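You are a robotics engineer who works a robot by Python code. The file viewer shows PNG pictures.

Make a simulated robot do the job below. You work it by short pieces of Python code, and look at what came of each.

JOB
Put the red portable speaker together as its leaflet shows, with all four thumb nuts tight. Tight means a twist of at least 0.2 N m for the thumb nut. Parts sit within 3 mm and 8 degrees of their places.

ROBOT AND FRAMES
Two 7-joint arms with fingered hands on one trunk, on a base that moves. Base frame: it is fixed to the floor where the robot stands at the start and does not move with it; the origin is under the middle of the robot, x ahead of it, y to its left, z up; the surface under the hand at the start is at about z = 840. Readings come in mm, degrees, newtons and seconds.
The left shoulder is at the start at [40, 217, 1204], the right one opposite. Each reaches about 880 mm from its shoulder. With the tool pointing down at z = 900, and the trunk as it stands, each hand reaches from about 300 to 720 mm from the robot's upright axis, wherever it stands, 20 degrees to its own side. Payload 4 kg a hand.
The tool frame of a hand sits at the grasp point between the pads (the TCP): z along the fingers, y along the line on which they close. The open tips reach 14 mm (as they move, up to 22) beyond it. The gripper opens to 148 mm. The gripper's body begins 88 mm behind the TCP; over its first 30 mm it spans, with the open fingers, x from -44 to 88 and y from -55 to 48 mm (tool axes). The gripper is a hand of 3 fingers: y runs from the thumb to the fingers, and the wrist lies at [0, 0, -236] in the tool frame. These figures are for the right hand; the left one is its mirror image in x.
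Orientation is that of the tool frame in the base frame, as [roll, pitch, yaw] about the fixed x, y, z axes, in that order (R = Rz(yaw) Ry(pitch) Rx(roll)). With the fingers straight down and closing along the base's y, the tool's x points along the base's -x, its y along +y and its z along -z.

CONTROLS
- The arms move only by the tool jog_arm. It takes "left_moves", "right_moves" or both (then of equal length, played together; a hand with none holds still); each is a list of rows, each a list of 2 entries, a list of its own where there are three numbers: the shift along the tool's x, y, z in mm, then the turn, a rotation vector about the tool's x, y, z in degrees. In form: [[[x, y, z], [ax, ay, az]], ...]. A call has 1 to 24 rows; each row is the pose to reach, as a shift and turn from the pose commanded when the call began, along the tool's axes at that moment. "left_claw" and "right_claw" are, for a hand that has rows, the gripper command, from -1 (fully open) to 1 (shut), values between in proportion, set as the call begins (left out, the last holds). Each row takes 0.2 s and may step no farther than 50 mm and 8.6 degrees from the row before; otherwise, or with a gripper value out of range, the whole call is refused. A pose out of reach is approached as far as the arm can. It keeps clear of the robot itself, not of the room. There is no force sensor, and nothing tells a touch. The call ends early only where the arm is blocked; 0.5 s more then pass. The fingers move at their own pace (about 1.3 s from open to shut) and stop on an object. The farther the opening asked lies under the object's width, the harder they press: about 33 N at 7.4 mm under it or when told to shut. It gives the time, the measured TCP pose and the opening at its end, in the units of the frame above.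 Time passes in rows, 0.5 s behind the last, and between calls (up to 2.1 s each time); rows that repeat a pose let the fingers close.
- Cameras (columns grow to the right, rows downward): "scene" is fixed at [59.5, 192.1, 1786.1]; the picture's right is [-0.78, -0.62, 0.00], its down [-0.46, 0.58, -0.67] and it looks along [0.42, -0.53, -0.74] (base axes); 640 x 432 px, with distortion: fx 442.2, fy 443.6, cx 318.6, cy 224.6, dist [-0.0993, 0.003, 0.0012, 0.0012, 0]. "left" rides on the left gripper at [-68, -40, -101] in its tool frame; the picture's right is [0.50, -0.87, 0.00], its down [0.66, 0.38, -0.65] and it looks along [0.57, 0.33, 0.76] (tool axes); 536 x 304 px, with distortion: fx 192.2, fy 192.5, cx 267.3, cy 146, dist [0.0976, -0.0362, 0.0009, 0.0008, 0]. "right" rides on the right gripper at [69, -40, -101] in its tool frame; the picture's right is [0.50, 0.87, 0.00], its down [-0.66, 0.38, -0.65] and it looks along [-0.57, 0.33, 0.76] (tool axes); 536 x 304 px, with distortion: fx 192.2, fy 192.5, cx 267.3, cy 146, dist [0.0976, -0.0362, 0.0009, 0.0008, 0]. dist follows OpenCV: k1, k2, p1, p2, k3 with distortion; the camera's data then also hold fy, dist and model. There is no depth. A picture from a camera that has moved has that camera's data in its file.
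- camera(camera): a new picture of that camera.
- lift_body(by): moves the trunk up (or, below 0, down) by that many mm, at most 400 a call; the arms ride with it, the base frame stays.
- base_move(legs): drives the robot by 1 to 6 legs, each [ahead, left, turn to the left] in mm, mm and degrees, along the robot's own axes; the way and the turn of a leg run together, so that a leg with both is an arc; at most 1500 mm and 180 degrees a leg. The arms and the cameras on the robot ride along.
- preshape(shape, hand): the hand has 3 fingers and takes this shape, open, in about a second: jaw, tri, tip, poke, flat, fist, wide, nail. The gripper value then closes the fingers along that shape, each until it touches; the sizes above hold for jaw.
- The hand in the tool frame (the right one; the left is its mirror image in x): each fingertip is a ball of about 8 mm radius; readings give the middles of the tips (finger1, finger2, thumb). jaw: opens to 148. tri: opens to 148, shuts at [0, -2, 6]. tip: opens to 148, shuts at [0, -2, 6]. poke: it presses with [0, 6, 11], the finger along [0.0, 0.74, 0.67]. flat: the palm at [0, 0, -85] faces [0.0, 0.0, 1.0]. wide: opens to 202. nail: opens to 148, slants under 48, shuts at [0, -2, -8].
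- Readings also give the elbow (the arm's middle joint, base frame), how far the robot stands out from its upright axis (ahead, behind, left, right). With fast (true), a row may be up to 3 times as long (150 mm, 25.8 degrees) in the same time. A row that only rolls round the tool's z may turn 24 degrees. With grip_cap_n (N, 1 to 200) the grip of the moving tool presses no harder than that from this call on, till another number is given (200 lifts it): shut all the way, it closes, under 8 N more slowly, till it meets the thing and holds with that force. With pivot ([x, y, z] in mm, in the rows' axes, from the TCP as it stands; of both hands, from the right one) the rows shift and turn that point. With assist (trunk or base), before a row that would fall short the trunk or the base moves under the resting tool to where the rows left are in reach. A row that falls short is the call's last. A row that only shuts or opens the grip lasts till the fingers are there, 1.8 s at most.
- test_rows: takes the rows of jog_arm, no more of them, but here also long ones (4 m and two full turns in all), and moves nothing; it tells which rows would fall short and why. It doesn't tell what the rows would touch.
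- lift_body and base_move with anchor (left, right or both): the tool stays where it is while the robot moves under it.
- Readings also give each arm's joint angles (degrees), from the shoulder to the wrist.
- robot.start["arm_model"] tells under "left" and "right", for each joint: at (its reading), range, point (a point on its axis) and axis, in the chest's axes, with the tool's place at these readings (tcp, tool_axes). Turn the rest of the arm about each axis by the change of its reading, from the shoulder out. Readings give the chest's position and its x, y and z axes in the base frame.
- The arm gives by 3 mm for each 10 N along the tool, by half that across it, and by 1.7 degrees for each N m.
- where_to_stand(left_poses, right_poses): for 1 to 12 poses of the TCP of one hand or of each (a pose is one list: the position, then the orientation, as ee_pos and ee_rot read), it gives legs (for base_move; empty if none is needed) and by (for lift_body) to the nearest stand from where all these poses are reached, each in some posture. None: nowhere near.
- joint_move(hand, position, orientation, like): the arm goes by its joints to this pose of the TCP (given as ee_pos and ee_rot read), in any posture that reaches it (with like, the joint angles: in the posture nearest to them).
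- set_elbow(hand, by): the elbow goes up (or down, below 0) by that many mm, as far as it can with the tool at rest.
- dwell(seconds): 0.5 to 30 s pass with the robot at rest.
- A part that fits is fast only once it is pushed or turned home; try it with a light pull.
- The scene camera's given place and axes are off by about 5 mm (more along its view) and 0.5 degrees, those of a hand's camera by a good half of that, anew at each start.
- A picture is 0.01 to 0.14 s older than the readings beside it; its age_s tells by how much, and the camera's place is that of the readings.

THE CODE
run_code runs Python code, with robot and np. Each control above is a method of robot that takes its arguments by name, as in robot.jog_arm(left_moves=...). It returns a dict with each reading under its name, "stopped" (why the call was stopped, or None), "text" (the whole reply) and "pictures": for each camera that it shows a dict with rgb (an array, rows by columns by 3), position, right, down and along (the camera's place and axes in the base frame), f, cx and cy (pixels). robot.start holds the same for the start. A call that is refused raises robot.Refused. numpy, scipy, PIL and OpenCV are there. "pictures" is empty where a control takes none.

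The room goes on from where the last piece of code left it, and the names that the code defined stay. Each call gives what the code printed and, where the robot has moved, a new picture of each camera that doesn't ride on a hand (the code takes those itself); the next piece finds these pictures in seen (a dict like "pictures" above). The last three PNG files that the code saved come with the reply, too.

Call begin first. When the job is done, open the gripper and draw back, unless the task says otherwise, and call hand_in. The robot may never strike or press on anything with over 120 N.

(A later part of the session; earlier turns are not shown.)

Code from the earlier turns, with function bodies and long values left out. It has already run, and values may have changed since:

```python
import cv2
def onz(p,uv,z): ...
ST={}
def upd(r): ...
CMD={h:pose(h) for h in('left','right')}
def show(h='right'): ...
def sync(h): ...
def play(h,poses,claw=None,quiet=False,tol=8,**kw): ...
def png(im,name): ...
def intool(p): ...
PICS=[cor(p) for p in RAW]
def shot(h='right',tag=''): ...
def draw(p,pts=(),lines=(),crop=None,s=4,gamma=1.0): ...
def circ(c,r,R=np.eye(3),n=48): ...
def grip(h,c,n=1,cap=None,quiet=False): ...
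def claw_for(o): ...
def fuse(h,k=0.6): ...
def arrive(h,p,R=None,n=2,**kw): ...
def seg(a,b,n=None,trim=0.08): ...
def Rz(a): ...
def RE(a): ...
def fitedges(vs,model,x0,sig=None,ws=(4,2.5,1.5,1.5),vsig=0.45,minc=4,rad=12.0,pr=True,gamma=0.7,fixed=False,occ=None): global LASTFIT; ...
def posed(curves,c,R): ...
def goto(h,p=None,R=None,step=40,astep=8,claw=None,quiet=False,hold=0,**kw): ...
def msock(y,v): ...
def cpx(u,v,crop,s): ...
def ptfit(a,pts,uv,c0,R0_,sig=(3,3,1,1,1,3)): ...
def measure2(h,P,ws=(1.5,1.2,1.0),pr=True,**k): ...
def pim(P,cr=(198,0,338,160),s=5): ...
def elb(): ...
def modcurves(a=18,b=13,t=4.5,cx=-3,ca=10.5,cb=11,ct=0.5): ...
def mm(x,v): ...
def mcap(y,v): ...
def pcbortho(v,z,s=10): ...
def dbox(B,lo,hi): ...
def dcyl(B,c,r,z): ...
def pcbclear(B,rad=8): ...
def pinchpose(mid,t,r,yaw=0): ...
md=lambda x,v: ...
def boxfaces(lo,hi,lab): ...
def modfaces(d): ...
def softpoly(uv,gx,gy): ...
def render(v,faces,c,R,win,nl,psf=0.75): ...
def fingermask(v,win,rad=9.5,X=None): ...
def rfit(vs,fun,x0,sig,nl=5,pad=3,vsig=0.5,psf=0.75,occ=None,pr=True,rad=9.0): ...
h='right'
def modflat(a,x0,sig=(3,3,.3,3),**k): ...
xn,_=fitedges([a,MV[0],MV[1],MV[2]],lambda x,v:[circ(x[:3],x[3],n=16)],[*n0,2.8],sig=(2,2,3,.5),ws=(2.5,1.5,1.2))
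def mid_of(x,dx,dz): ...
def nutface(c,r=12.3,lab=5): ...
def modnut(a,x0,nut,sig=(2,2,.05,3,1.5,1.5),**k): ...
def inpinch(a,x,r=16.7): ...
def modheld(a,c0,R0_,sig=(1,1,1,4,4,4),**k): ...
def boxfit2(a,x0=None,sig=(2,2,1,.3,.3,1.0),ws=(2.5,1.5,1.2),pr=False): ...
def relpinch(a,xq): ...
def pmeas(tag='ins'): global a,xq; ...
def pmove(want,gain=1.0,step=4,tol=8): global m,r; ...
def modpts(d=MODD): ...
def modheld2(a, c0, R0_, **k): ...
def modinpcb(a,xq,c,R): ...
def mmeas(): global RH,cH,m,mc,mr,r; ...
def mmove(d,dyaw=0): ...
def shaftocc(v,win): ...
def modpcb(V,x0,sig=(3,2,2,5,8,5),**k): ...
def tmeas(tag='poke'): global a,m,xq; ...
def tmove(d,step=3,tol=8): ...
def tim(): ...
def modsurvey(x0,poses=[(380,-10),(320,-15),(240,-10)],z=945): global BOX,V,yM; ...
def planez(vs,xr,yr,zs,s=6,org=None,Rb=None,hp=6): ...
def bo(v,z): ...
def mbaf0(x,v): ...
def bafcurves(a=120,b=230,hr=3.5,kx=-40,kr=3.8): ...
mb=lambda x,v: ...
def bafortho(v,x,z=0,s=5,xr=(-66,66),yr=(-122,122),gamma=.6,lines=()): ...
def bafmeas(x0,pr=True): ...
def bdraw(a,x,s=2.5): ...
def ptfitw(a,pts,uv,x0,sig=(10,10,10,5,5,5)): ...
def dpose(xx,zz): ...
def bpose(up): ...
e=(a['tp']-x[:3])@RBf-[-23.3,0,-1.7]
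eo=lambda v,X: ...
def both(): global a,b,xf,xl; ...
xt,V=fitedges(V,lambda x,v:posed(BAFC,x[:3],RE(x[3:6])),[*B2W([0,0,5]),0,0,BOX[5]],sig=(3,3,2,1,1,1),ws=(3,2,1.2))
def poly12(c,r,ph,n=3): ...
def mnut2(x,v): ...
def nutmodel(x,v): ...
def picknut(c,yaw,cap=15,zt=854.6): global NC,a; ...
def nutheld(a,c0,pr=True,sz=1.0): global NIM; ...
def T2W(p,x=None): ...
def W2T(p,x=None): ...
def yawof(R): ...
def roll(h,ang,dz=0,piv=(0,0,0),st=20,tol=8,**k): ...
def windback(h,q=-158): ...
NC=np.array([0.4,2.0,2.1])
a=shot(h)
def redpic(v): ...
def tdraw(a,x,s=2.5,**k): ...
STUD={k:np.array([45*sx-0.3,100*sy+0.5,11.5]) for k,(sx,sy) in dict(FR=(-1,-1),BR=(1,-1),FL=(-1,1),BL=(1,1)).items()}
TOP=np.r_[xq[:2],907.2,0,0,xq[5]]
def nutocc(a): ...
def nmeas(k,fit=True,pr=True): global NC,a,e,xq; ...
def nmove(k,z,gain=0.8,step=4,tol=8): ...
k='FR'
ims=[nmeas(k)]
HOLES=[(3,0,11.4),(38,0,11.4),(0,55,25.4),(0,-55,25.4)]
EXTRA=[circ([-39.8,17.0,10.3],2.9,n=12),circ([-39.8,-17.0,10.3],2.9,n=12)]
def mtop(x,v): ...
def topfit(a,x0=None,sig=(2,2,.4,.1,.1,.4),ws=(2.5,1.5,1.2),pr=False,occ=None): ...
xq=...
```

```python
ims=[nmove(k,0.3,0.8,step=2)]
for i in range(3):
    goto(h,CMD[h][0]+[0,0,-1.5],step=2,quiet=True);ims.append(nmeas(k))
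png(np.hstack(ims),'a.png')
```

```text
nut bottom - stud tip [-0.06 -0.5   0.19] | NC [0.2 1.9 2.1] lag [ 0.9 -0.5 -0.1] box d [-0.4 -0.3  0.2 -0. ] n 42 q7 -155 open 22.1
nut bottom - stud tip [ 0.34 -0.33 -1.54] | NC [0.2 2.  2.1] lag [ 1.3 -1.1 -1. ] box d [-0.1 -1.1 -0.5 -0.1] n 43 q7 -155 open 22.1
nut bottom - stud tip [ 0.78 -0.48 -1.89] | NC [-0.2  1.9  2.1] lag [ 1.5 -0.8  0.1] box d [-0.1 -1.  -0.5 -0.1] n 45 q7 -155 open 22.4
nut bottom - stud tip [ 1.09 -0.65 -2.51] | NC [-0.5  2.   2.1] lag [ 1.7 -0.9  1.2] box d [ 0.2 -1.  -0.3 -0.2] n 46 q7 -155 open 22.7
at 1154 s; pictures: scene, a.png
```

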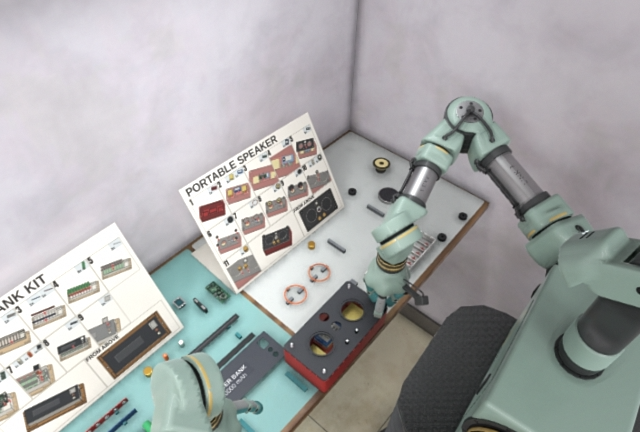

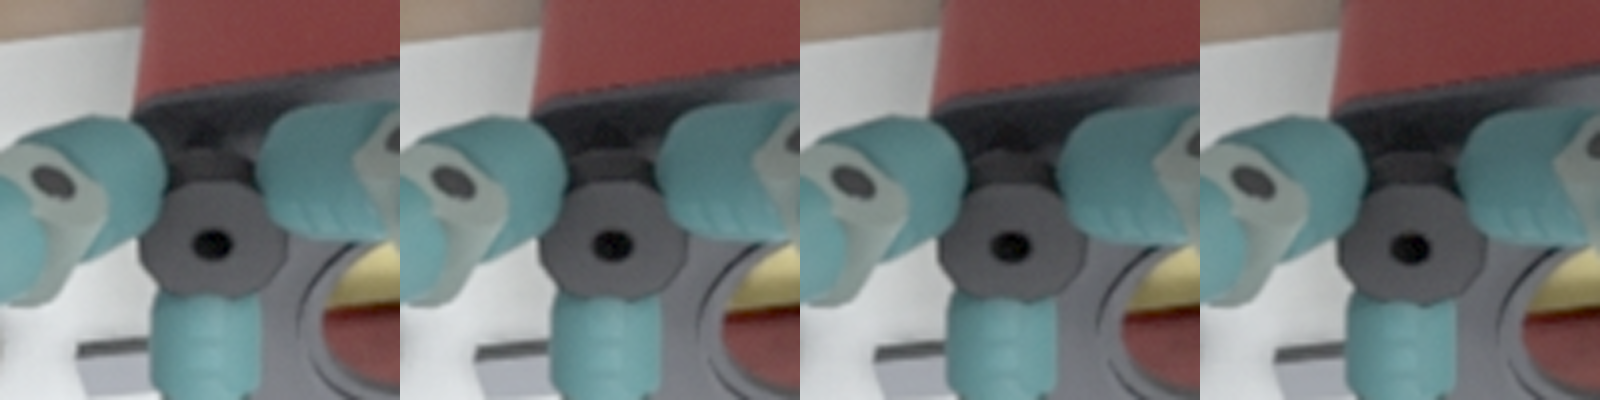

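```python
ims=[]
for i in range(3):
    roll(h,100,dz=-0.3,piv=[0.1,1.9,0],st=15);ims.append(nmeas(k));print('    ',a['tips'].tolist())
png(np.hstack(ims),'a.png')
```

```text
nut bottom - stud tip [-1.09 -0.28 -5.02] | NC [-0.1  1.8  2.1] lag [ 0.2 -0.6 -0.6] box d [-0.1 -0.8  0.3 -0.1] n 44 q7 -59 open 22.2
     [[16.2, 9.2, 4.9], [-14.3, 9.0, 4.7], [0.3, -15.4, 5.5]]
nut bottom - stud tip [-0.63  1.02 -5.34] | NC [-0.1  1.9  2.1] lag [ 0.5 -0.1 -0.1] box d [ 0.1 -1.5  0.7 -0.3] n 43 q7 31 open 21.9
     [[16.2, 9.2, 4.9], [-14.8, 9.2, 6.2], [0.3, -15.4, 5.5]]
nut bottom - stud tip [ 0.5  0.5 -4.3] | NC [-0.2  1.9  2.1] lag [1.2 0.3 0.8] box d [-0.4 -0.5  0.2  0. ] n 43 q7 120 open 21.9
     [[16.2, 9.2, 4.9], [-16.2, 8.9, 6.2], [0.3, -15.4, 5.5]]
at 1160 s; pictures: scene, a.png
```

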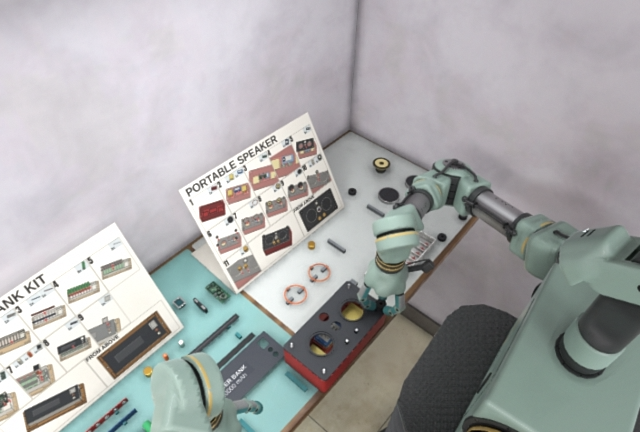

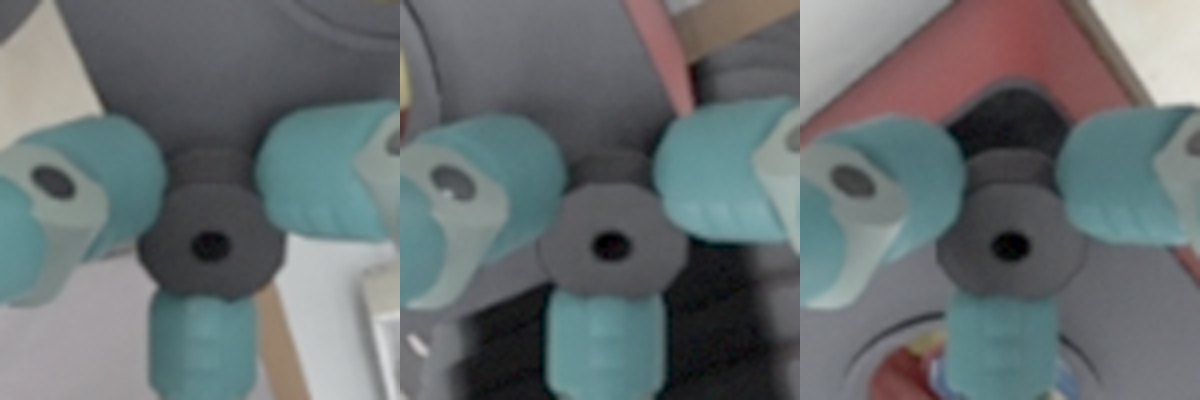

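```python
import inspect
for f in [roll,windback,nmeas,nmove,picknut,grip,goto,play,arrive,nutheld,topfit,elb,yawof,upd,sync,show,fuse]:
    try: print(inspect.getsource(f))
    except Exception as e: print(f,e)
show()
```

```text
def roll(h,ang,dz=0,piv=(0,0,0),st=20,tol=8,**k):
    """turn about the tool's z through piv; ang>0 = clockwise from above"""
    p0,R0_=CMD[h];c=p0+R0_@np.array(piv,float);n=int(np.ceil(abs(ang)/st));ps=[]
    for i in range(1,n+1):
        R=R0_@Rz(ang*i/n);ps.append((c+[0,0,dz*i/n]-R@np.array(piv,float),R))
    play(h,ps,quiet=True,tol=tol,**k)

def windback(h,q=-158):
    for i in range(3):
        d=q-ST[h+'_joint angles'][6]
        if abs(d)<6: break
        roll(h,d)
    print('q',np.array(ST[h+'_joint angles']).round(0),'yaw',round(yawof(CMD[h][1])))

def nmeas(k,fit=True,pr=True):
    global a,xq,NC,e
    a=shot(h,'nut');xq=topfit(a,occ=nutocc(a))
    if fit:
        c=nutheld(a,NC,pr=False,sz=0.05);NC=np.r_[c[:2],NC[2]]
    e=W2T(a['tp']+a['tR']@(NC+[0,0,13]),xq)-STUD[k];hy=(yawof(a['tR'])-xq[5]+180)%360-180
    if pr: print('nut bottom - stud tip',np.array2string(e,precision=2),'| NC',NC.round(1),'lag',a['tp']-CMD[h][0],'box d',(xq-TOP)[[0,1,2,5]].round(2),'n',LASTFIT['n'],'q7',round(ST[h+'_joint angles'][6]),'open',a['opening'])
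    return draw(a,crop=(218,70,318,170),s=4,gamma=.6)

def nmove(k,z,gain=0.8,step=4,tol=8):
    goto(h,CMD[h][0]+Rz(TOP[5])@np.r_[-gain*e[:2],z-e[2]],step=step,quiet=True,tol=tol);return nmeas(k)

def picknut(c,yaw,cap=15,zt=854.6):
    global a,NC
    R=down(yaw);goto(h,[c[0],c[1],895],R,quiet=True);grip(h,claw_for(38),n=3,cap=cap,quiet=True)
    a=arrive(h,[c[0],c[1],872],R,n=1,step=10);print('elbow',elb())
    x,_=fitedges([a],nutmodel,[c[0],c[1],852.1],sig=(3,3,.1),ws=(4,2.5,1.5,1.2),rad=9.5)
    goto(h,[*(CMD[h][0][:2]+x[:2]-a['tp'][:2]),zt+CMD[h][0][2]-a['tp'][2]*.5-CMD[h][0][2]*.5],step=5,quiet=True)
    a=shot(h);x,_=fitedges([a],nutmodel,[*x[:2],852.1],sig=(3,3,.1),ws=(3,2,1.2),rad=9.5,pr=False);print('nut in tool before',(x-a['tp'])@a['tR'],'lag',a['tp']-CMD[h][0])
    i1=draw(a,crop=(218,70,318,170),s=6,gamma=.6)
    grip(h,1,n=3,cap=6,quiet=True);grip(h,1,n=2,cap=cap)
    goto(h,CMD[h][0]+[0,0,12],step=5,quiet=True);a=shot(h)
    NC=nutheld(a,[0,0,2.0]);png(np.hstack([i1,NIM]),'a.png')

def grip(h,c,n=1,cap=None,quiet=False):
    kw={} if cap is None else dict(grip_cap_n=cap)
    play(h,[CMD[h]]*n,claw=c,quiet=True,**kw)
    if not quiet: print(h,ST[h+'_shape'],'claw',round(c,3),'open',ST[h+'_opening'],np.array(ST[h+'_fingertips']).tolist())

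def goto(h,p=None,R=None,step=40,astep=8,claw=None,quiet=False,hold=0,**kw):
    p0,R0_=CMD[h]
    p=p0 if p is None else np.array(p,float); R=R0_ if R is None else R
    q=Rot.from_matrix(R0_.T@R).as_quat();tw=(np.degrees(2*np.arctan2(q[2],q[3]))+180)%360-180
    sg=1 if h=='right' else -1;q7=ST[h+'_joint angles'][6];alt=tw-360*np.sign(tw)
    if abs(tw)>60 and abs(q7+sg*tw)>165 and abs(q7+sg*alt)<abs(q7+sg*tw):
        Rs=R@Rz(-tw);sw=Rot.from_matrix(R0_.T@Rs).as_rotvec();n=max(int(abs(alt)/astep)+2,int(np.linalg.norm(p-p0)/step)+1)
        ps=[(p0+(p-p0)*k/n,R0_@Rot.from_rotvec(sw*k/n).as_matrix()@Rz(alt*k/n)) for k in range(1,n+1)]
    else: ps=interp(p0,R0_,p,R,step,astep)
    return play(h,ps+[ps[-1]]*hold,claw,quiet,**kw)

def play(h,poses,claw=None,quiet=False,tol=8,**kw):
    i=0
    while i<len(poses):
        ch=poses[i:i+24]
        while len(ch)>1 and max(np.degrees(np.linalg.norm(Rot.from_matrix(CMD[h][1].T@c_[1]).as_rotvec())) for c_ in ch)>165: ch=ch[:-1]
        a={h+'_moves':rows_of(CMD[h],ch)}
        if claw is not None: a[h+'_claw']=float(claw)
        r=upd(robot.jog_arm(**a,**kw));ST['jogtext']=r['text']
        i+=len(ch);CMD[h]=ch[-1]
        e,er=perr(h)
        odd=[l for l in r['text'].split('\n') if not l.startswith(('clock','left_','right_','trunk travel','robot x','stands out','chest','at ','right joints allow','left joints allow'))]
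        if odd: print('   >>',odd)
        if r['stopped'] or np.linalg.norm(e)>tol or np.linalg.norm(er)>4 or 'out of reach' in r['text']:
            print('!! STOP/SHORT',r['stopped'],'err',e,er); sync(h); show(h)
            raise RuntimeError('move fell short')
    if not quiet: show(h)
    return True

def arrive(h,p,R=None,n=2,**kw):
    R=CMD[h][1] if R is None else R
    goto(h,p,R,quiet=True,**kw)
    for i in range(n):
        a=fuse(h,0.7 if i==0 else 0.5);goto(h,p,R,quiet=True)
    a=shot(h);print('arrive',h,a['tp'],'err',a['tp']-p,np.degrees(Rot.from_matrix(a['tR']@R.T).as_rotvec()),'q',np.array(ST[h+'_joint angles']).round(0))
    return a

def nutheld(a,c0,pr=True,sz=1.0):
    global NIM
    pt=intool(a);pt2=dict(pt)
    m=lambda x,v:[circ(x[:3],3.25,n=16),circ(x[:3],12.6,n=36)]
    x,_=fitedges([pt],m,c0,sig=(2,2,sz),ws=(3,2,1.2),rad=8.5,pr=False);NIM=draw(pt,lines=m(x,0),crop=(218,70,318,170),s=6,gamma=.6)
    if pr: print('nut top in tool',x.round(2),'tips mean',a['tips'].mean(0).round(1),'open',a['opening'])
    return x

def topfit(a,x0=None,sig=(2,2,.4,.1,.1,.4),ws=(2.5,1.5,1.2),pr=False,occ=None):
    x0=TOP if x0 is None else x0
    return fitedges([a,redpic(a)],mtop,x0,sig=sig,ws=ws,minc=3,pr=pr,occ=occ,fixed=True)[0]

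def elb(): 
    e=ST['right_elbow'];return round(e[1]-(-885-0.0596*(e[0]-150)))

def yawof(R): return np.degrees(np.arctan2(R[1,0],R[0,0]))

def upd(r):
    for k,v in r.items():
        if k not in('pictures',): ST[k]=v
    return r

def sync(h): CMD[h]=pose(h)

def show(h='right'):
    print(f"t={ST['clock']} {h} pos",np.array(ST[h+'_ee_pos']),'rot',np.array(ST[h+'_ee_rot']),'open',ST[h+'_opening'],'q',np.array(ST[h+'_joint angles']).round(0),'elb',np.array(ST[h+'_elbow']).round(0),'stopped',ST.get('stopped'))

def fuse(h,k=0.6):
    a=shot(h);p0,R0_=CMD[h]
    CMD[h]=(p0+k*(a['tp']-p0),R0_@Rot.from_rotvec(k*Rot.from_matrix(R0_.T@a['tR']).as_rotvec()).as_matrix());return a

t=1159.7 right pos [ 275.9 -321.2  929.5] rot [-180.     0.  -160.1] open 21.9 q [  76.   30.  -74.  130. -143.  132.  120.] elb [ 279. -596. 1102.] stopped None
at 1160 s; pictures: none, as the robot has not moved
```

```python
i1=nmeas(k)
goto(h,CMD[h][0]+[0,0,1.0],quiet=True,hold=1)
i2=nmeas(k)
png(np.hstack([i1,i2]),'a.png')
print(np.array(ST[h+'_fingertips']),CMD[h][0])
```

```text
nut bottom - stud tip [ 0.52  0.45 -4.26] | NC [-0.2  1.9  2.1] lag [1.2 0.3 0.8] box d [-0.3 -0.5  0.2 -0. ] n 44 q7 120 open 21.9
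nut bottom - stud tip [ 0.45  0.57 -3.9 ] | NC [0.  2.  2.1] lag [ 2.3 -0.7 -0.2] box d [ 0.5 -1.4 -0.3  0.1] n 44 q7 120 open 21.8
[[ 16.2   9.2   4.9]
 [-15.    8.3   6.3]
 [  0.3 -15.4   5.5]] [ 274.9 -322.   930.1]
at 1160 s; pictures: scene, a.png
```

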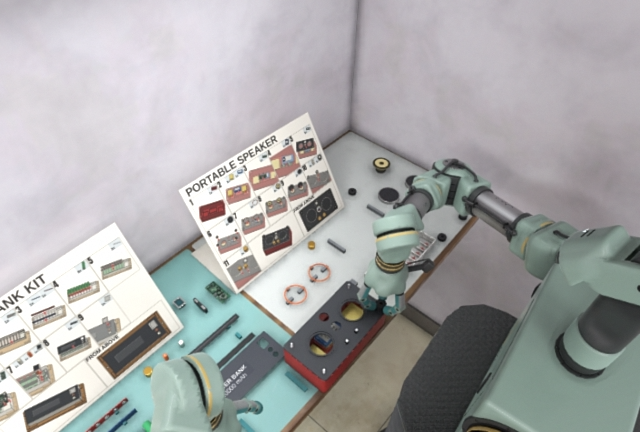

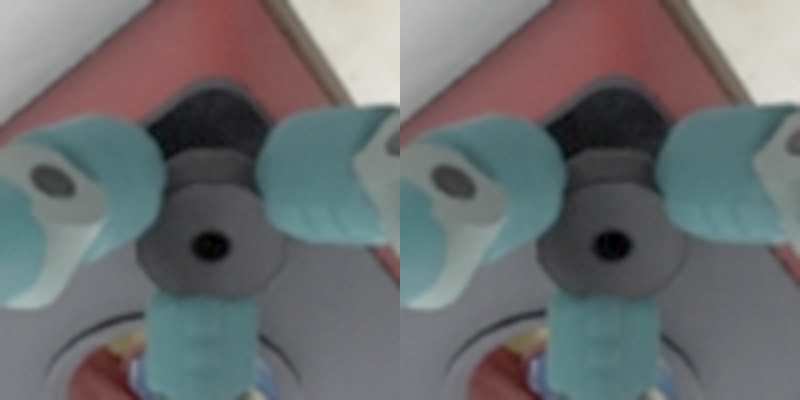

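```python
goto(h,CMD[h][0]+[0,0,-0.5],quiet=True)
def nfree(k,z0=None,pr=True):
    """nut (free) on stud k: returns its top height above the baffle"""
    global a,xq,xn
    a=shot(h,'nut');xq=topfit(a,occ=nutocc(a))
    s=T2W(STUD[k],xq);z0=s[2]+9 if z0 is None else z0
    xn,_=fitedges([a],lambda x,v:[circ(x[:3],3.25,n=16),circ(x[:3],12.6,n=36)],[s[0],s[1],z0],sig=(1,1,2),ws=(3,2,1.2),rad=9.5,pr=False)
    if pr: print('free nut top in box',W2T(xn,xq)-STUD[k]*[1,1,0],'in tool',(xn-a['tp'])@a['tR'],'box d',(xq-TOP)[[0,1,2,5]].round(2))
    return draw(a,crop=(218,70,318,170),s=4,gamma=.6)
grip(h,claw_for(36),n=3)
i1=nfree(k)
roll(h,-140,piv=[0,1.9,0],st=23)
i2=nfree(k)
roll(h,-140,piv=[0,1.9,0],st=23)
i3=nfree(k);show(h)
png(np.hstack([i1,i2,i3]),'a.png')
```

```text
right jaw claw 0.514 open 36.7 [[21.8, 13.7, 6.3], [-22.0, 12.5, 5.8], [0.7, -26.3, 6.3]]
free nut top in box [-0.8 -1.2 17.7] in tool [2.2 0.6 4. ] box d [-0.7 -1.5 -0.7  0. ]
free nut top in box [ 0.4  0.5 19.7] in tool [1.3 1.4 1.4] box d [ 0.6 -1.4  1.1 -0. ]
free nut top in box [ 0.3 -0.  15.9] in tool [-0.1  1.3  6. ] box d [ 0.2  0.2  0.2 -0. ]
t=1166.1 right pos [ 274.9 -319.8  929.2] rot [179.7   0.1 120.1] open 36.7 q [ 108.   27. -114.  130. -111.   80. -134.] elb [ 280. -581. 1270.] stopped None
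at 1166 s; pictures: scene, a.png
```

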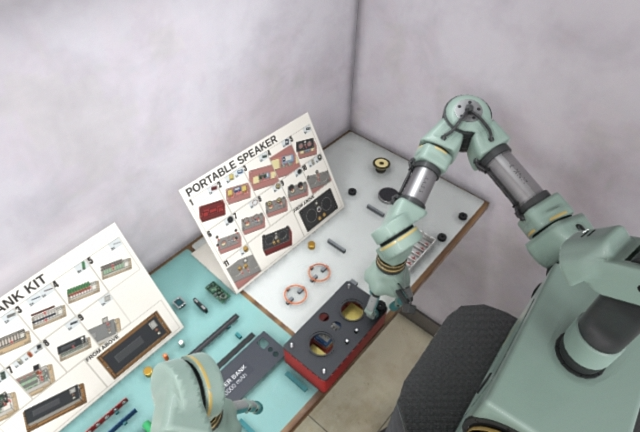

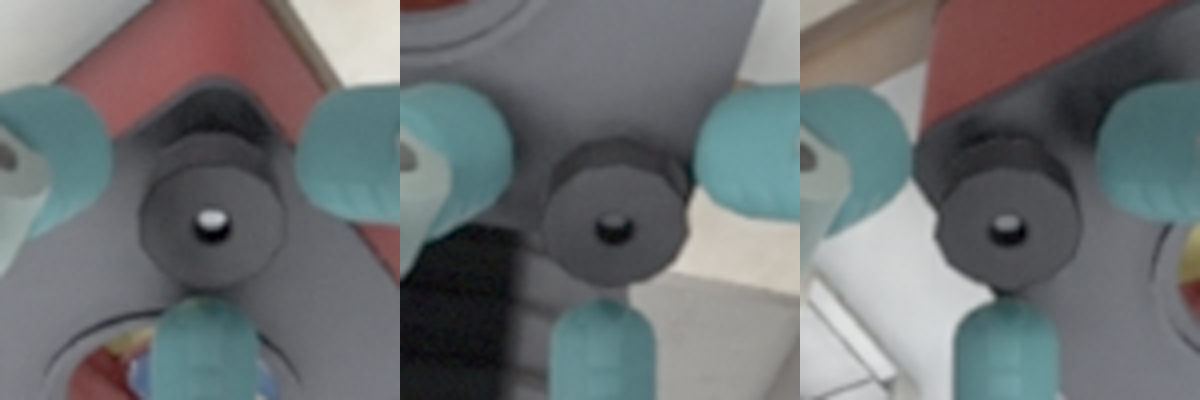

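```python
P0=CMD[h][0].copy();R0n=CMD[h][1].copy()
a=shot(h)
png(draw(a,crop=(228,80,308,160),s=10,gamma=.55),'a.png')
```

```text
at 1166 s; pictures: a.png
```

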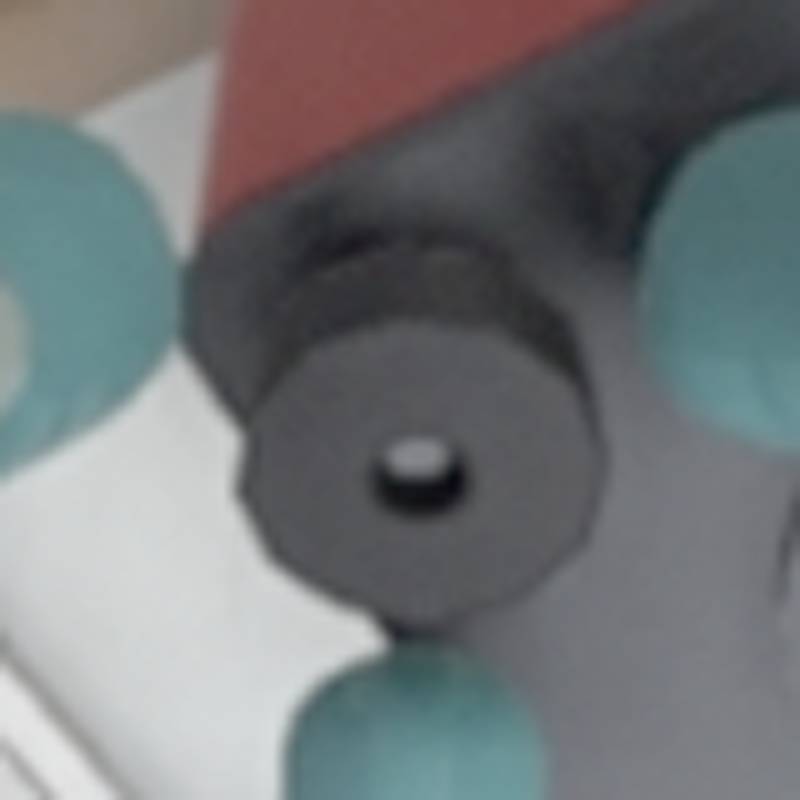

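```python
def sget(k,tag='nut'):
    """stud foot (baffle level) in the tool frame, from the box fit"""
    global a,xq,sft
    a=shot(h,tag)
    c=T2W(STUD[k],TOP)
    def occ(v,X,x):
        D=X-v['position'];L=np.linalg.norm(D,axis=1);D=D/L[:,None];t=D@(c-v['position']);return ((c-v['position'])@(c-v['position'])-t*t<17**2)&(t<L+3)
    xq=topfit(a,occ=occ,sig=(2,2,1,.1,.1,.6))
    sft=(T2W(STUD[k]*[1,1,0],xq)-a['tp'])@a['tR']
    return sft
def sinfo(k,txt=''):
    s=sget(k);hy=(yawof(CMD[h][1])-(yawof(a['tR'])-xq[5]+TOP[5])+180)%360-180
    print(txt,'foot in tool',s.round(1),'cmd-yaw minus seen %.2f'%hy,'lag',(a['tp']-CMD[h][0]).round(1),'box d',(xq-TOP)[[0,1,2,5]].round(2),'n',LASTFIT['n'],'q7',round(ST[h+'_joint angles'][6]),'open',a['opening'],'tips',a['tips'].round(1).tolist())
    return draw(a,crop=(228,80,308,160),s=4,gamma=.55)
def sserve(k,tgt,n=2,step=4):
    for i in range(n):
        s=sget(k);d=a['tR']@(s-np.array(tgt))
        if np.abs(d).max()<0.5: break
        goto(h,CMD[h][0]+d*0.85,quiet=True,step=step)
grip(h,claw_for(33),n=2,quiet=True)
roll(h,-20,st=20)
sserve(k,[0,1,17.5],n=3)
i1=sinfo(k,'before')
grip(h,1,n=3,cap=6,quiet=True);grip(h,1,n=2,cap=15,quiet=True)
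i2=sinfo(k,'gripped')
ims=[i1,i2]
for j in range(2):
    roll(h,60,dz=-0.3,piv=[0,1,0],st=15);ims.append(sinfo(k,'turn'))
png(np.hstack(ims),'a.png')
```

```text
before foot in tool [-0.2  1.6 18. ] cmd-yaw minus seen 0.05 lag [ 1.1 -0.8  0.2] box d [-0.1 -0.4  0.1 -0.2] n 122 q7 -152 open 32.7 tips [[21.2, 11.4, 6.2], [-21.4, 12.0, 6.2], [-0.2, -24.1, 5.8]]
gripped foot in tool [-0.1  1.4 17.6] cmd-yaw minus seen 0.09 lag [ 1.3 -0.7 -0.2] box d [-0.1 -0.4 -0.  -0.1] n 124 q7 -152 open 21.3 tips [[14.9, 8.6, 5.7], [-17.4, 9.7, 5.5], [0.2, -16.8, 5.6]]
turn foot in tool [-0.   1.2 16.9] cmd-yaw minus seen -0.37 lag [ 0.4 -0.6 -0.9] box d [-0.2 -1.2 -0.1 -0.7] n 73 q7 -95 open 21.3 tips [[14.9, 8.6, 5.7], [-15.9, 10.4, 5.8], [0.5, -16.0, 5.0]]
turn foot in tool [ 0.6  0.  16.4] cmd-yaw minus seen -0.19 lag [ 0.8 -1.2  0.1] box d [-0.3 -0.4  0.9 -0.4] n 22 q7 -39 open 21.2 tips [[14.9, 8.6, 5.7], [-15.9, 10.4, 5.8], [0.5, -16.0, 5.0]]
at 1174 s; pictures: scene, a.png
```

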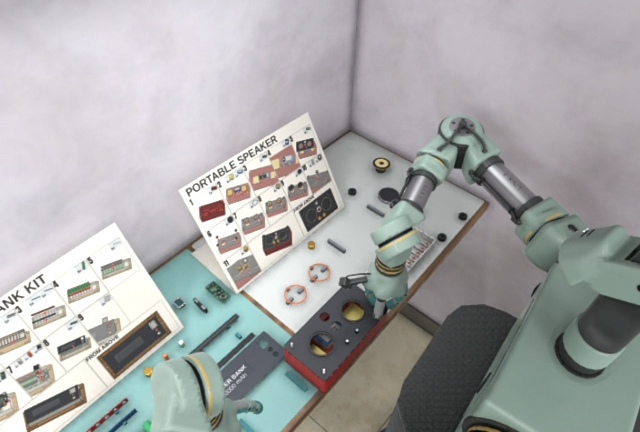

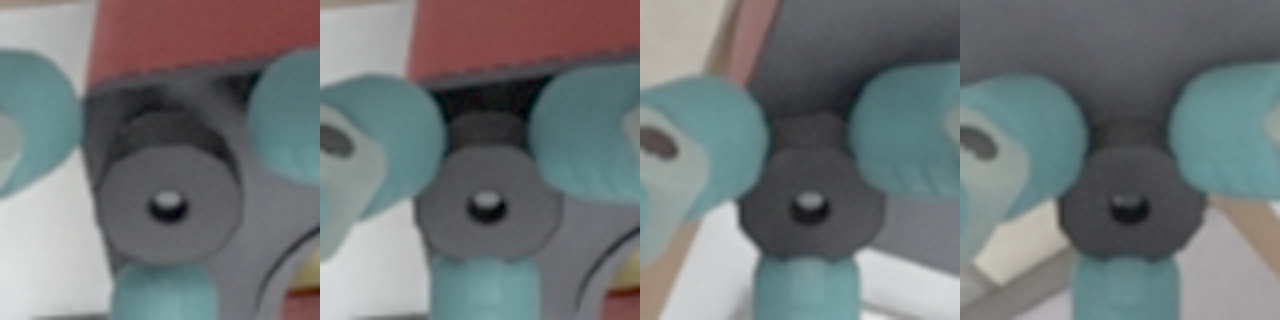

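```python
ims=[]
for j in range(4):
    roll(h,50,dz=-0.15,piv=[0,1,0],st=15);ims.append(sinfo(k,'turn'))
png(np.hstack(ims),'a.png');show(h)
```

```text
turn foot in tool [-1.2 -0.6 17.5] cmd-yaw minus seen 0.02 lag [ 0.5 -1.5 -0.3] box d [-1.   0.2 -0.7 -0.4] n 45 q7 7 open 21.2 tips [[14.9, 8.6, 5.7], [-15.9, 10.4, 5.8], [0.5, -16.0, 5.0]]
turn foot in tool [-0.   1.5 16.4] cmd-yaw minus seen -0.33 lag [ 0.6 -1.2  0. ] box d [-0.6 -1.9  0.3 -0.8] n 116 q7 52 open 21.2 tips [[14.9, 8.6, 5.7], [-15.9, 10.4, 5.8], [0.5, -16.0, 5.0]]
turn foot in tool [-0.6  1.4 17.3] cmd-yaw minus seen -0.22 lag [ 0.6  0.3 -0.3] box d [-0.4  0.5 -0.7 -0.6] n 156 q7 95 open 21.2 tips [[14.7, 8.8, 5.0], [-16.2, 9.1, 4.3], [0.5, -16.0, 5.0]]
turn foot in tool [-0.5  1.1 16.7] cmd-yaw minus seen -0.00 lag [ 0.7 -1.   0.1] box d [-0.4 -1.   0.3 -0.2] n 123 q7 139 open 21.2 tips [[14.7, 8.8, 5.0], [-17.3, 9.2, 4.8], [0.5, -16.0, 5.0]]
t=1179.4 right pos [ 273.9 -321.9  923.8] rot [-180.     0.3  179.8] open 21.2 q [  74.   29.  -73.  130. -145.  134.  139.] elb [ 280. -594. 1090.] stopped None
at 1179 s; pictures: scene, a.png
```

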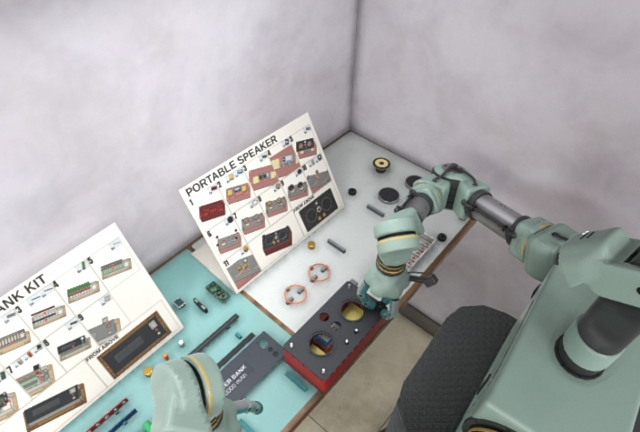

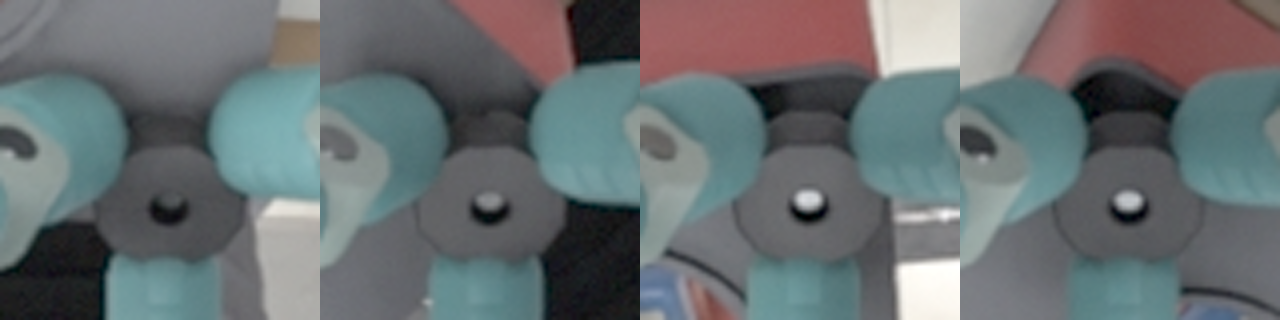

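```python
def regrip(k,cap,back=320,zt=17.0,piv=(0,1,0)):
    grip(h,claw_for(33),n=3,quiet=True)
    goto(h,CMD[h][0]+[0,0,3],quiet=True)
    roll(h,-back,piv=piv,st=23)
    goto(h,CMD[h][0]+[0,0,-2],quiet=True)
    sserve(k,[0,1,zt],n=3)
    i1=sinfo(k,'open')
    grip(h,1,n=4,cap=min(cap,6),quiet=True)
    if cap>6: grip(h,1,n=2,cap=cap,quiet=True)
    return [i1,sinfo(k,'gripped')]
ims=regrip(k,5)
for j in range(6):
    roll(h,320/6,dz=-0.08,piv=[0,1,0],st=15);ims.append(sinfo(k,'turn'))
png(np.vstack([np.hstack(ims[:4]),np.hstack(ims[4:])]),'a.png');show(h)
```

```text
open foot in tool [-0.5  0.9 16.8] cmd-yaw minus seen -0.26 lag [ 1.2 -0.4 -0.3] box d [ 0.9 -0.1 -0.2 -0.6] n 121 q7 -152 open 33.9 tips [[21.0, 12.3, 5.8], [-21.5, 12.8, 5.2], [-0.2, -24.0, 5.3]]
gripped foot in tool [-0.6  0.9 16.7] cmd-yaw minus seen -0.19 lag [ 1.2 -0.3 -0.3] box d [ 0.8 -0.1 -0.2 -0.5] n 122 q7 -152 open 23.1 tips [[15.0, 9.5, 5.5], [-17.8, 10.2, 6.8], [0.2, -18.7, 6.4]]
turn foot in tool [-1.   0.8 16.6] cmd-yaw minus seen -0.17 lag [ 1.6 -1.7 -0.1] box d [ 0.6 -2.1  0.3 -0.6] n 81 q7 -101 open 22.5 tips [[15.7, 7.6, 6.2], [-18.3, 10.7, 6.8], [0.4, -17.8, 5.7]]
turn foot in tool [ 0.5  1.  15. ] cmd-yaw minus seen -0.17 lag [ 0.8 -1.6 -0.4] box d [-0.2 -0.4  1.4 -0.2] n 19 q7 -51 open 22.5 tips [[16.7, 9.0, 5.6], [-18.5, 9.9, 6.3], [0.4, -17.8, 5.7]]
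turn foot in tool [-0.3  1.4 15.4] cmd-yaw minus seen -0.85 lag [-0.2 -1.7 -0.3] box d [-0.7 -1.7  1.1 -1. ] n 63 q7 -1 open 22.5 tips [[16.1, 8.0, 6.7], [-18.5, 9.9, 6.3], [0.4, -17.8, 5.7]]
turn foot in tool [ 0.2  2.5 16.2] cmd-yaw minus seen -0.79 lag [ 0.1 -1.8 -0.1] box d [-1.1 -2.2  0.1 -1.1] n 118 q7 48 open 22.7 tips [[17.3, 8.4, 5.9], [-17.2, 10.2, 6.1], [0.3, -16.9, 4.8]]
turn foot in tool [-0.4  2.3 17. ] cmd-yaw minus seen -0.57 lag [ 0.7 -1.8 -1. ] box d [-0.2 -0.4 -1.4 -0.9] n 145 q7 95 open 21.9 tips [[17.0, 9.3, 5.9], [-17.4, 10.6, 5.8], [0.3, -16.9, 4.8]]
turn foot in tool [-0.2  1.4 16.3] cmd-yaw minus seen -0.39 lag [ 0.1 -0.5 -0.6] box d [-0.3  0.4 -0.2 -0.7] n 115 q7 140 open 23.4 tips [[16.0, 9.2, 6.1], [-18.5, 9.8, 4.9], [-0.3, -17.9, 4.6]]
t=1195.9 right pos [ 274.4 -320.6  923.3] rot [-179.9   -0.1  179.7] open 23.4 q [  75.   29.  -74.  130. -144.  132.  140.] elb [ 276. -592. 1094.] stopped None
at 1196 s; pictures: scene, a.png
```

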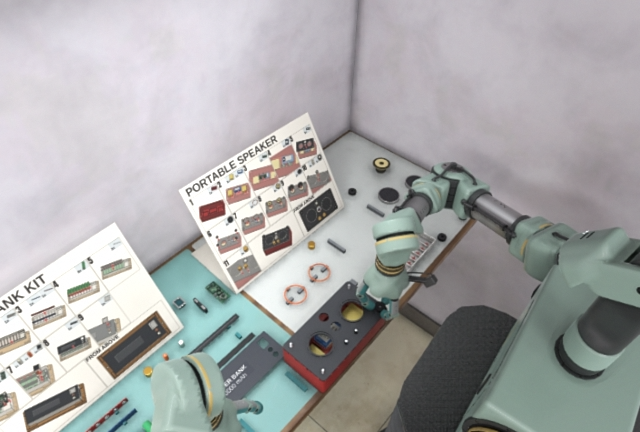

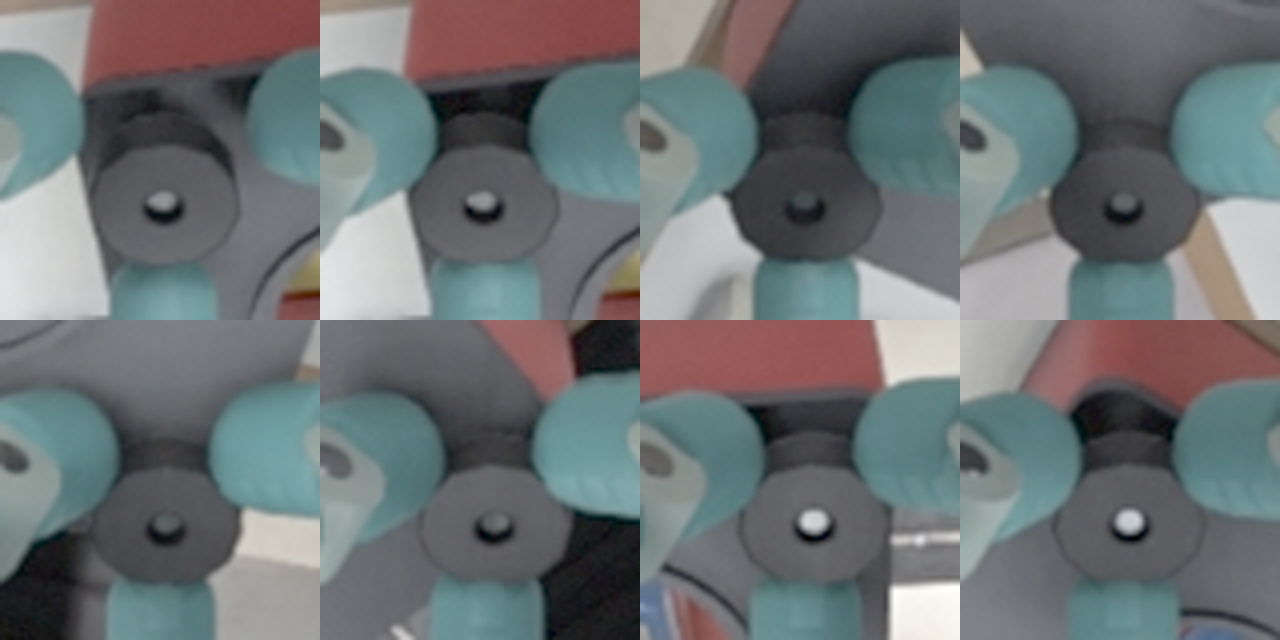

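```python
from scipy.ndimage import map_coordinates,gaussian_filter1d
def nutpoly(a,c0,N=12):
    pt=intool(a)
    def poly(x):
        L=[]
        for i in range(N):
            t0=np.radians(x[3]+360/N*i);t1=t0+2*np.pi/N
            p0=np.array(x[:3])+x[4]*np.array([np.cos(t0),np.sin(t0),0]);p1=np.array(x[:3])+x[4]*np.array([np.cos(t1),np.sin(t1),0])
            L.append(np.array([p0+(p1-p0)*s for s in(.1,.3,.5,.7,.9)]))
        return L
    best=[]
    for ph in np.arange(0,360/N,360/N/4):
        x,_=fitedges([pt],lambda x,v:poly(x)+[circ(x[:3],3.25,n=12)],[*c0,ph,13.0],sig=(2,2,.05,30,.3),ws=(2.5,1.5,1.2),rad=8.0,pr=False,minc=2.5,gamma=.5)
        best.append((LASTFIT['med'],x,LASTFIT['n'],LASTFIT['sd'][3]))
    best.sort(key=lambda b:b[0]);x=best[0][1]
    return x,[(round(b[0],2),round(b[1][3]%(360/N),1)) for b in best],draw(pt,lines=poly(x),crop=(233,85,303,155),s=8,gamma=.5)
a=shot(h);x,b,im=nutpoly(a,[0,1.2,2.8]);print(x.round(2),b)
png(np.hstack([im,draw(a,crop=(233,85,303,155),s=8,gamma=.5)]),'a.png')
SC0=shot('scene') if False else robot.camera(camera='scene')['pictures']['scene']
png(draw(SC0,crop=(270,260,420,410),s=6),'b.png')
```

```text
[-1.1  2.   2.8 -0.7 13.3] [(np.float64(0.22), np.float64(29.3)), (np.float64(0.28), np.float64(2.7)), (np.float64(0.3), np.float64(22.2)), (np.float64(0.37), np.float64(17.8))]
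at 1196 s; pictures: a.png, b.png
```

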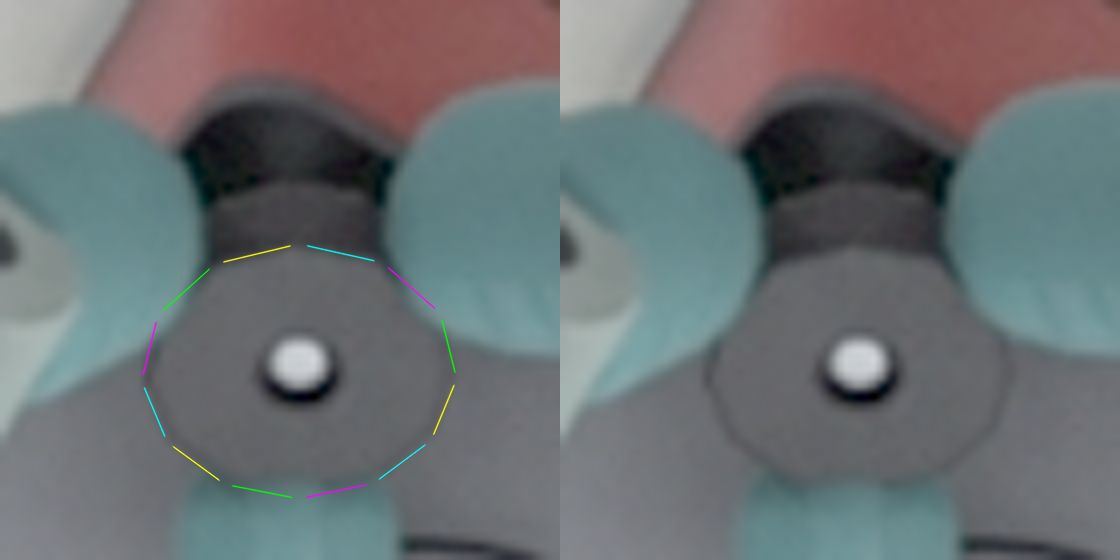

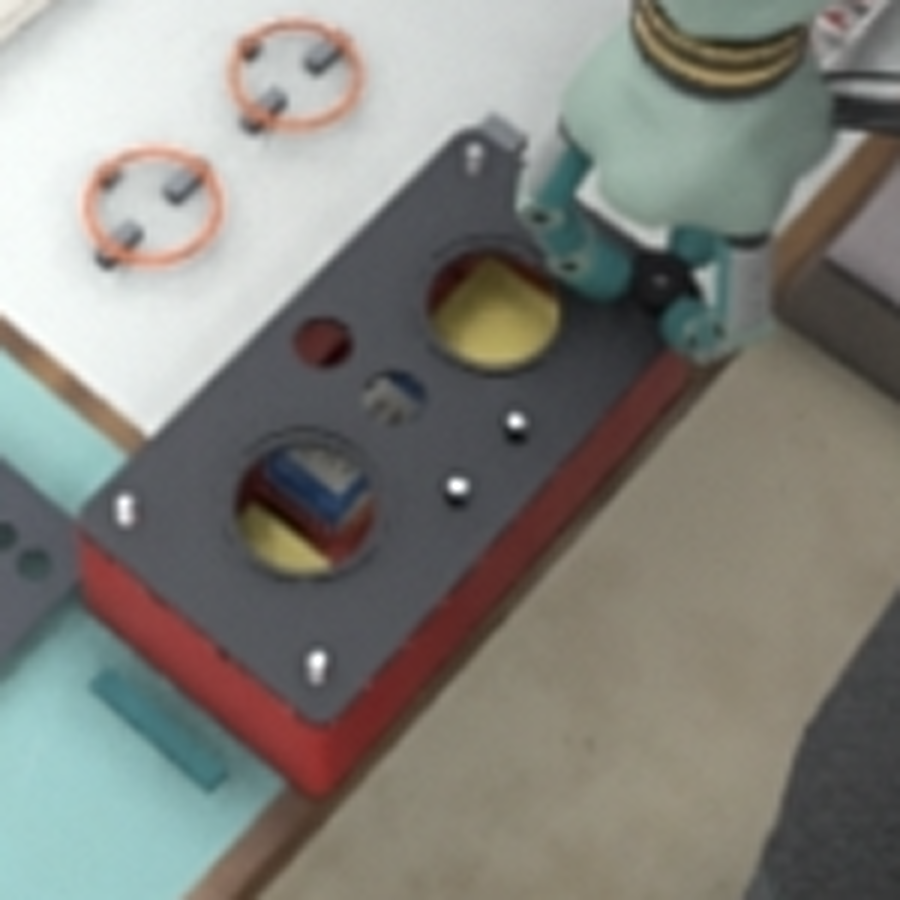

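```python
def scene(): return robot.camera(camera='scene')['pictures']['scene']
def blob(im,uv,r=3):
    g=np.asarray(im['rgb']).astype(float).mean(2);u,v=uv
    for it in range(6):
        ys,xs=np.mgrid[int(v)-5:int(v)+7,int(u)-5:int(u)+7];w=np.maximum(0,g[ys,xs]-130)*np.exp(-((xs-u)**2+(ys-v)**2)/(2*r*r))
        if w.sum()<=0: return np.array([np.nan,np.nan])
        u,v=(w*xs).sum()/w.sum(),(w*ys).sum()/w.sum()
    return np.array([u,v])
MON={'BL':(270+125/6,260+512/6),'FL':(270+317/6,260+665/6),'S1':(270+457/6,260+487/6),'S2':(270+515/6,260+422/6),'BR':(270+473/6,260+157/6)}
MON={k_:blob(SC0,v) for k_,v in MON.items()}
def boxmon(keys=('BL','FL')):
    s=scene();out={}
    for k_ in keys:
        b=blob(s,MON[k_]);out[k_]=(np.array(onz(s,b,917))-np.array(onz(s,MON[k_],917)))[:2].round(1).tolist()
    return out
print(boxmon())
def phase(c0=(0,1.2,2.8)):
    x,b,im=nutpoly(a,c0);return x[3]%30,im
ims=regrip(k,5)
ph0,_=phase();print('phase',ph0,boxmon())
tot=0;ims=[]
while tot<319:
    roll(h,20,dz=-0.03,piv=[0,1,0],st=10);tot+=20;a=shot(h);ph,im=phase();ims.append(cv2.resize(im,None,fx=.5,fy=.5))
    d=(ph-ph0+15)%30-15;print(tot,'phase %.1f d %.1f'%(ph,d),a['opening'],a['tips'].round(1).tolist(),boxmon())
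    if abs(d)>7: break
png(np.hstack(ims[-5:]),'a.png')
```

```text
{'BL': [0.0, -0.0], 'FL': [0.0, -0.0]}
open foot in tool [-0.3  1.3 16.7] cmd-yaw minus seen -0.49 lag [ 0.8 -1.2  0.6] box d [ 0.8  0.6  0.6 -0.7] n 119 q7 -152 open 31.5 tips [[20.9, 12.3, 5.7], [-20.6, 12.5, 6.1], [-0.2, -24.9, 5.9]]
gripped foot in tool [-0.2  1.  16.8] cmd-yaw minus seen -0.40 lag [ 1.3 -1.2  0.6] box d [ 0.8  0.5  0.6 -0.7] n 116 q7 -152 open 19.2 tips [[16.4, 9.3, 5.6], [-17.1, 9.8, 7.3], [0.0, -18.4, 6.0]]
phase 15.202223918433148 {'BL': [0.1, -0.0], 'FL': [-0.0, -0.0]}
20 phase 13.5 d -1.7 19.6 [[16.4, 9.3, 5.6], [-15.8, 10.1, 7.8], [0.0, -18.4, 6.0]] {'BL': [-0.1, 0.1], 'FL': [-0.0, 0.1]}
40 phase 13.8 d -1.4 19.7 [[16.4, 9.3, 5.6], [-16.8, 9.5, 7.9], [0.0, -18.4, 6.0]] {'BL': [-0.1, 0.1], 'FL': [-0.1, 0.1]}
60 phase 12.9 d -2.3 19.7 [[15.9, 9.8, 5.7], [-16.8, 9.5, 7.9], [0.0, -18.4, 6.0]] {'BL': [1.4, -0.5], 'FL': [-0.0, 0.1]}
80 phase 12.6 d -2.6 19.2 [[15.9, 9.8, 5.7], [-16.8, 9.5, 7.9], [0.0, -18.4, 6.0]] {'BL': [1.4, -0.5], 'FL': [-0.0, 0.1]}
100 phase 11.8 d -3.4 19.2 [[15.9, 9.8, 5.7], [-16.8, 9.5, 7.9], [-0.3, -16.5, 5.8]] {'BL': [-0.1, 0.1], 'FL': [-0.0, 0.1]}
120 phase 11.4 d -3.8 20.0 [[16.0, 9.0, 6.4], [-16.8, 9.5, 7.9], [0.1, -18.2, 6.0]] {'BL': [-0.0, -0.0], 'FL': [-0.0, 0.0]}
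140 phase 12.1 d -3.1 20.9 [[16.0, 10.1, 5.6], [-16.5, 9.8, 6.6], [-0.3, -16.7, 6.1]] {'BL': [1.4, -0.5], 'FL': [-0.0, 0.0]}
160 phase 11.7 d -3.5 20.8 [[16.0, 10.1, 5.6], [-16.4, 9.8, 6.5], [-0.3, -16.7, 6.1]] {'BL': [1.2, -0.2], 'FL': [0.3, -0.1]}
180 phase 10.9 d -4.3 20.8 [[16.0, 10.1, 5.6], [-16.4, 9.8, 6.5], [-0.3, -16.7, 6.1]] {'BL': [-0.5, 0.6], 'FL': [0.2, 0.6]}
200 phase 14.6 d -0.6 19.3 [[16.0, 10.1, 5.6], [-16.1, 10.8, 7.0], [-0.3, -16.7, 6.1]] {'BL': [0.5, 0.4], 'FL': [-0.1, 1.7]}
220 phase 10.4 d -4.8 19.3 [[16.0, 10.1, 5.6], [-15.6, 9.4, 6.8], [0.1, -17.2, 5.9]] {'BL': [1.6, 0.2], 'FL': [0.8, 0.9]}
240 phase 11.7 d -3.5 20.0 [[16.7, 9.9, 5.8], [-16.2, 9.9, 6.7], [0.1, -17.2, 5.9]] {'BL': [0.9, 0.6], 'FL': [0.9, 0.8]}
260 phase 17.1 d 1.9 19.3 [[15.9, 9.4, 6.4], [-15.6, 9.5, 7.2], [0.1, -17.2, 5.9]] {'BL': [0.9, 0.6], 'FL': [0.6, 0.9]}
280 phase 19.6 d 4.4 19.0 [[15.9, 9.4, 6.4], [-15.6, 10.1, 7.2], [0.1, -17.2, 5.9]] {'BL': [0.9, 0.6], 'FL': [0.6, 0.9]}
300 phase 10.9 d -4.3 19.0 [[15.9, 9.4, 6.4], [-16.9, 9.0, 7.6], [0.1, -17.2, 5.9]] {'BL': [0.8, 0.6], 'FL': [0.5, 1.1]}
320 phase 14.7 d -0.5 19.9 [[15.9, 9.4, 6.4], [-16.9, 9.0, 7.6], [0.1, -17.2, 5.9]] {'BL': [0.5, 0.7], 'FL': [0.7, 0.9]}
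at 1220 s; pictures: scene, a.png
```

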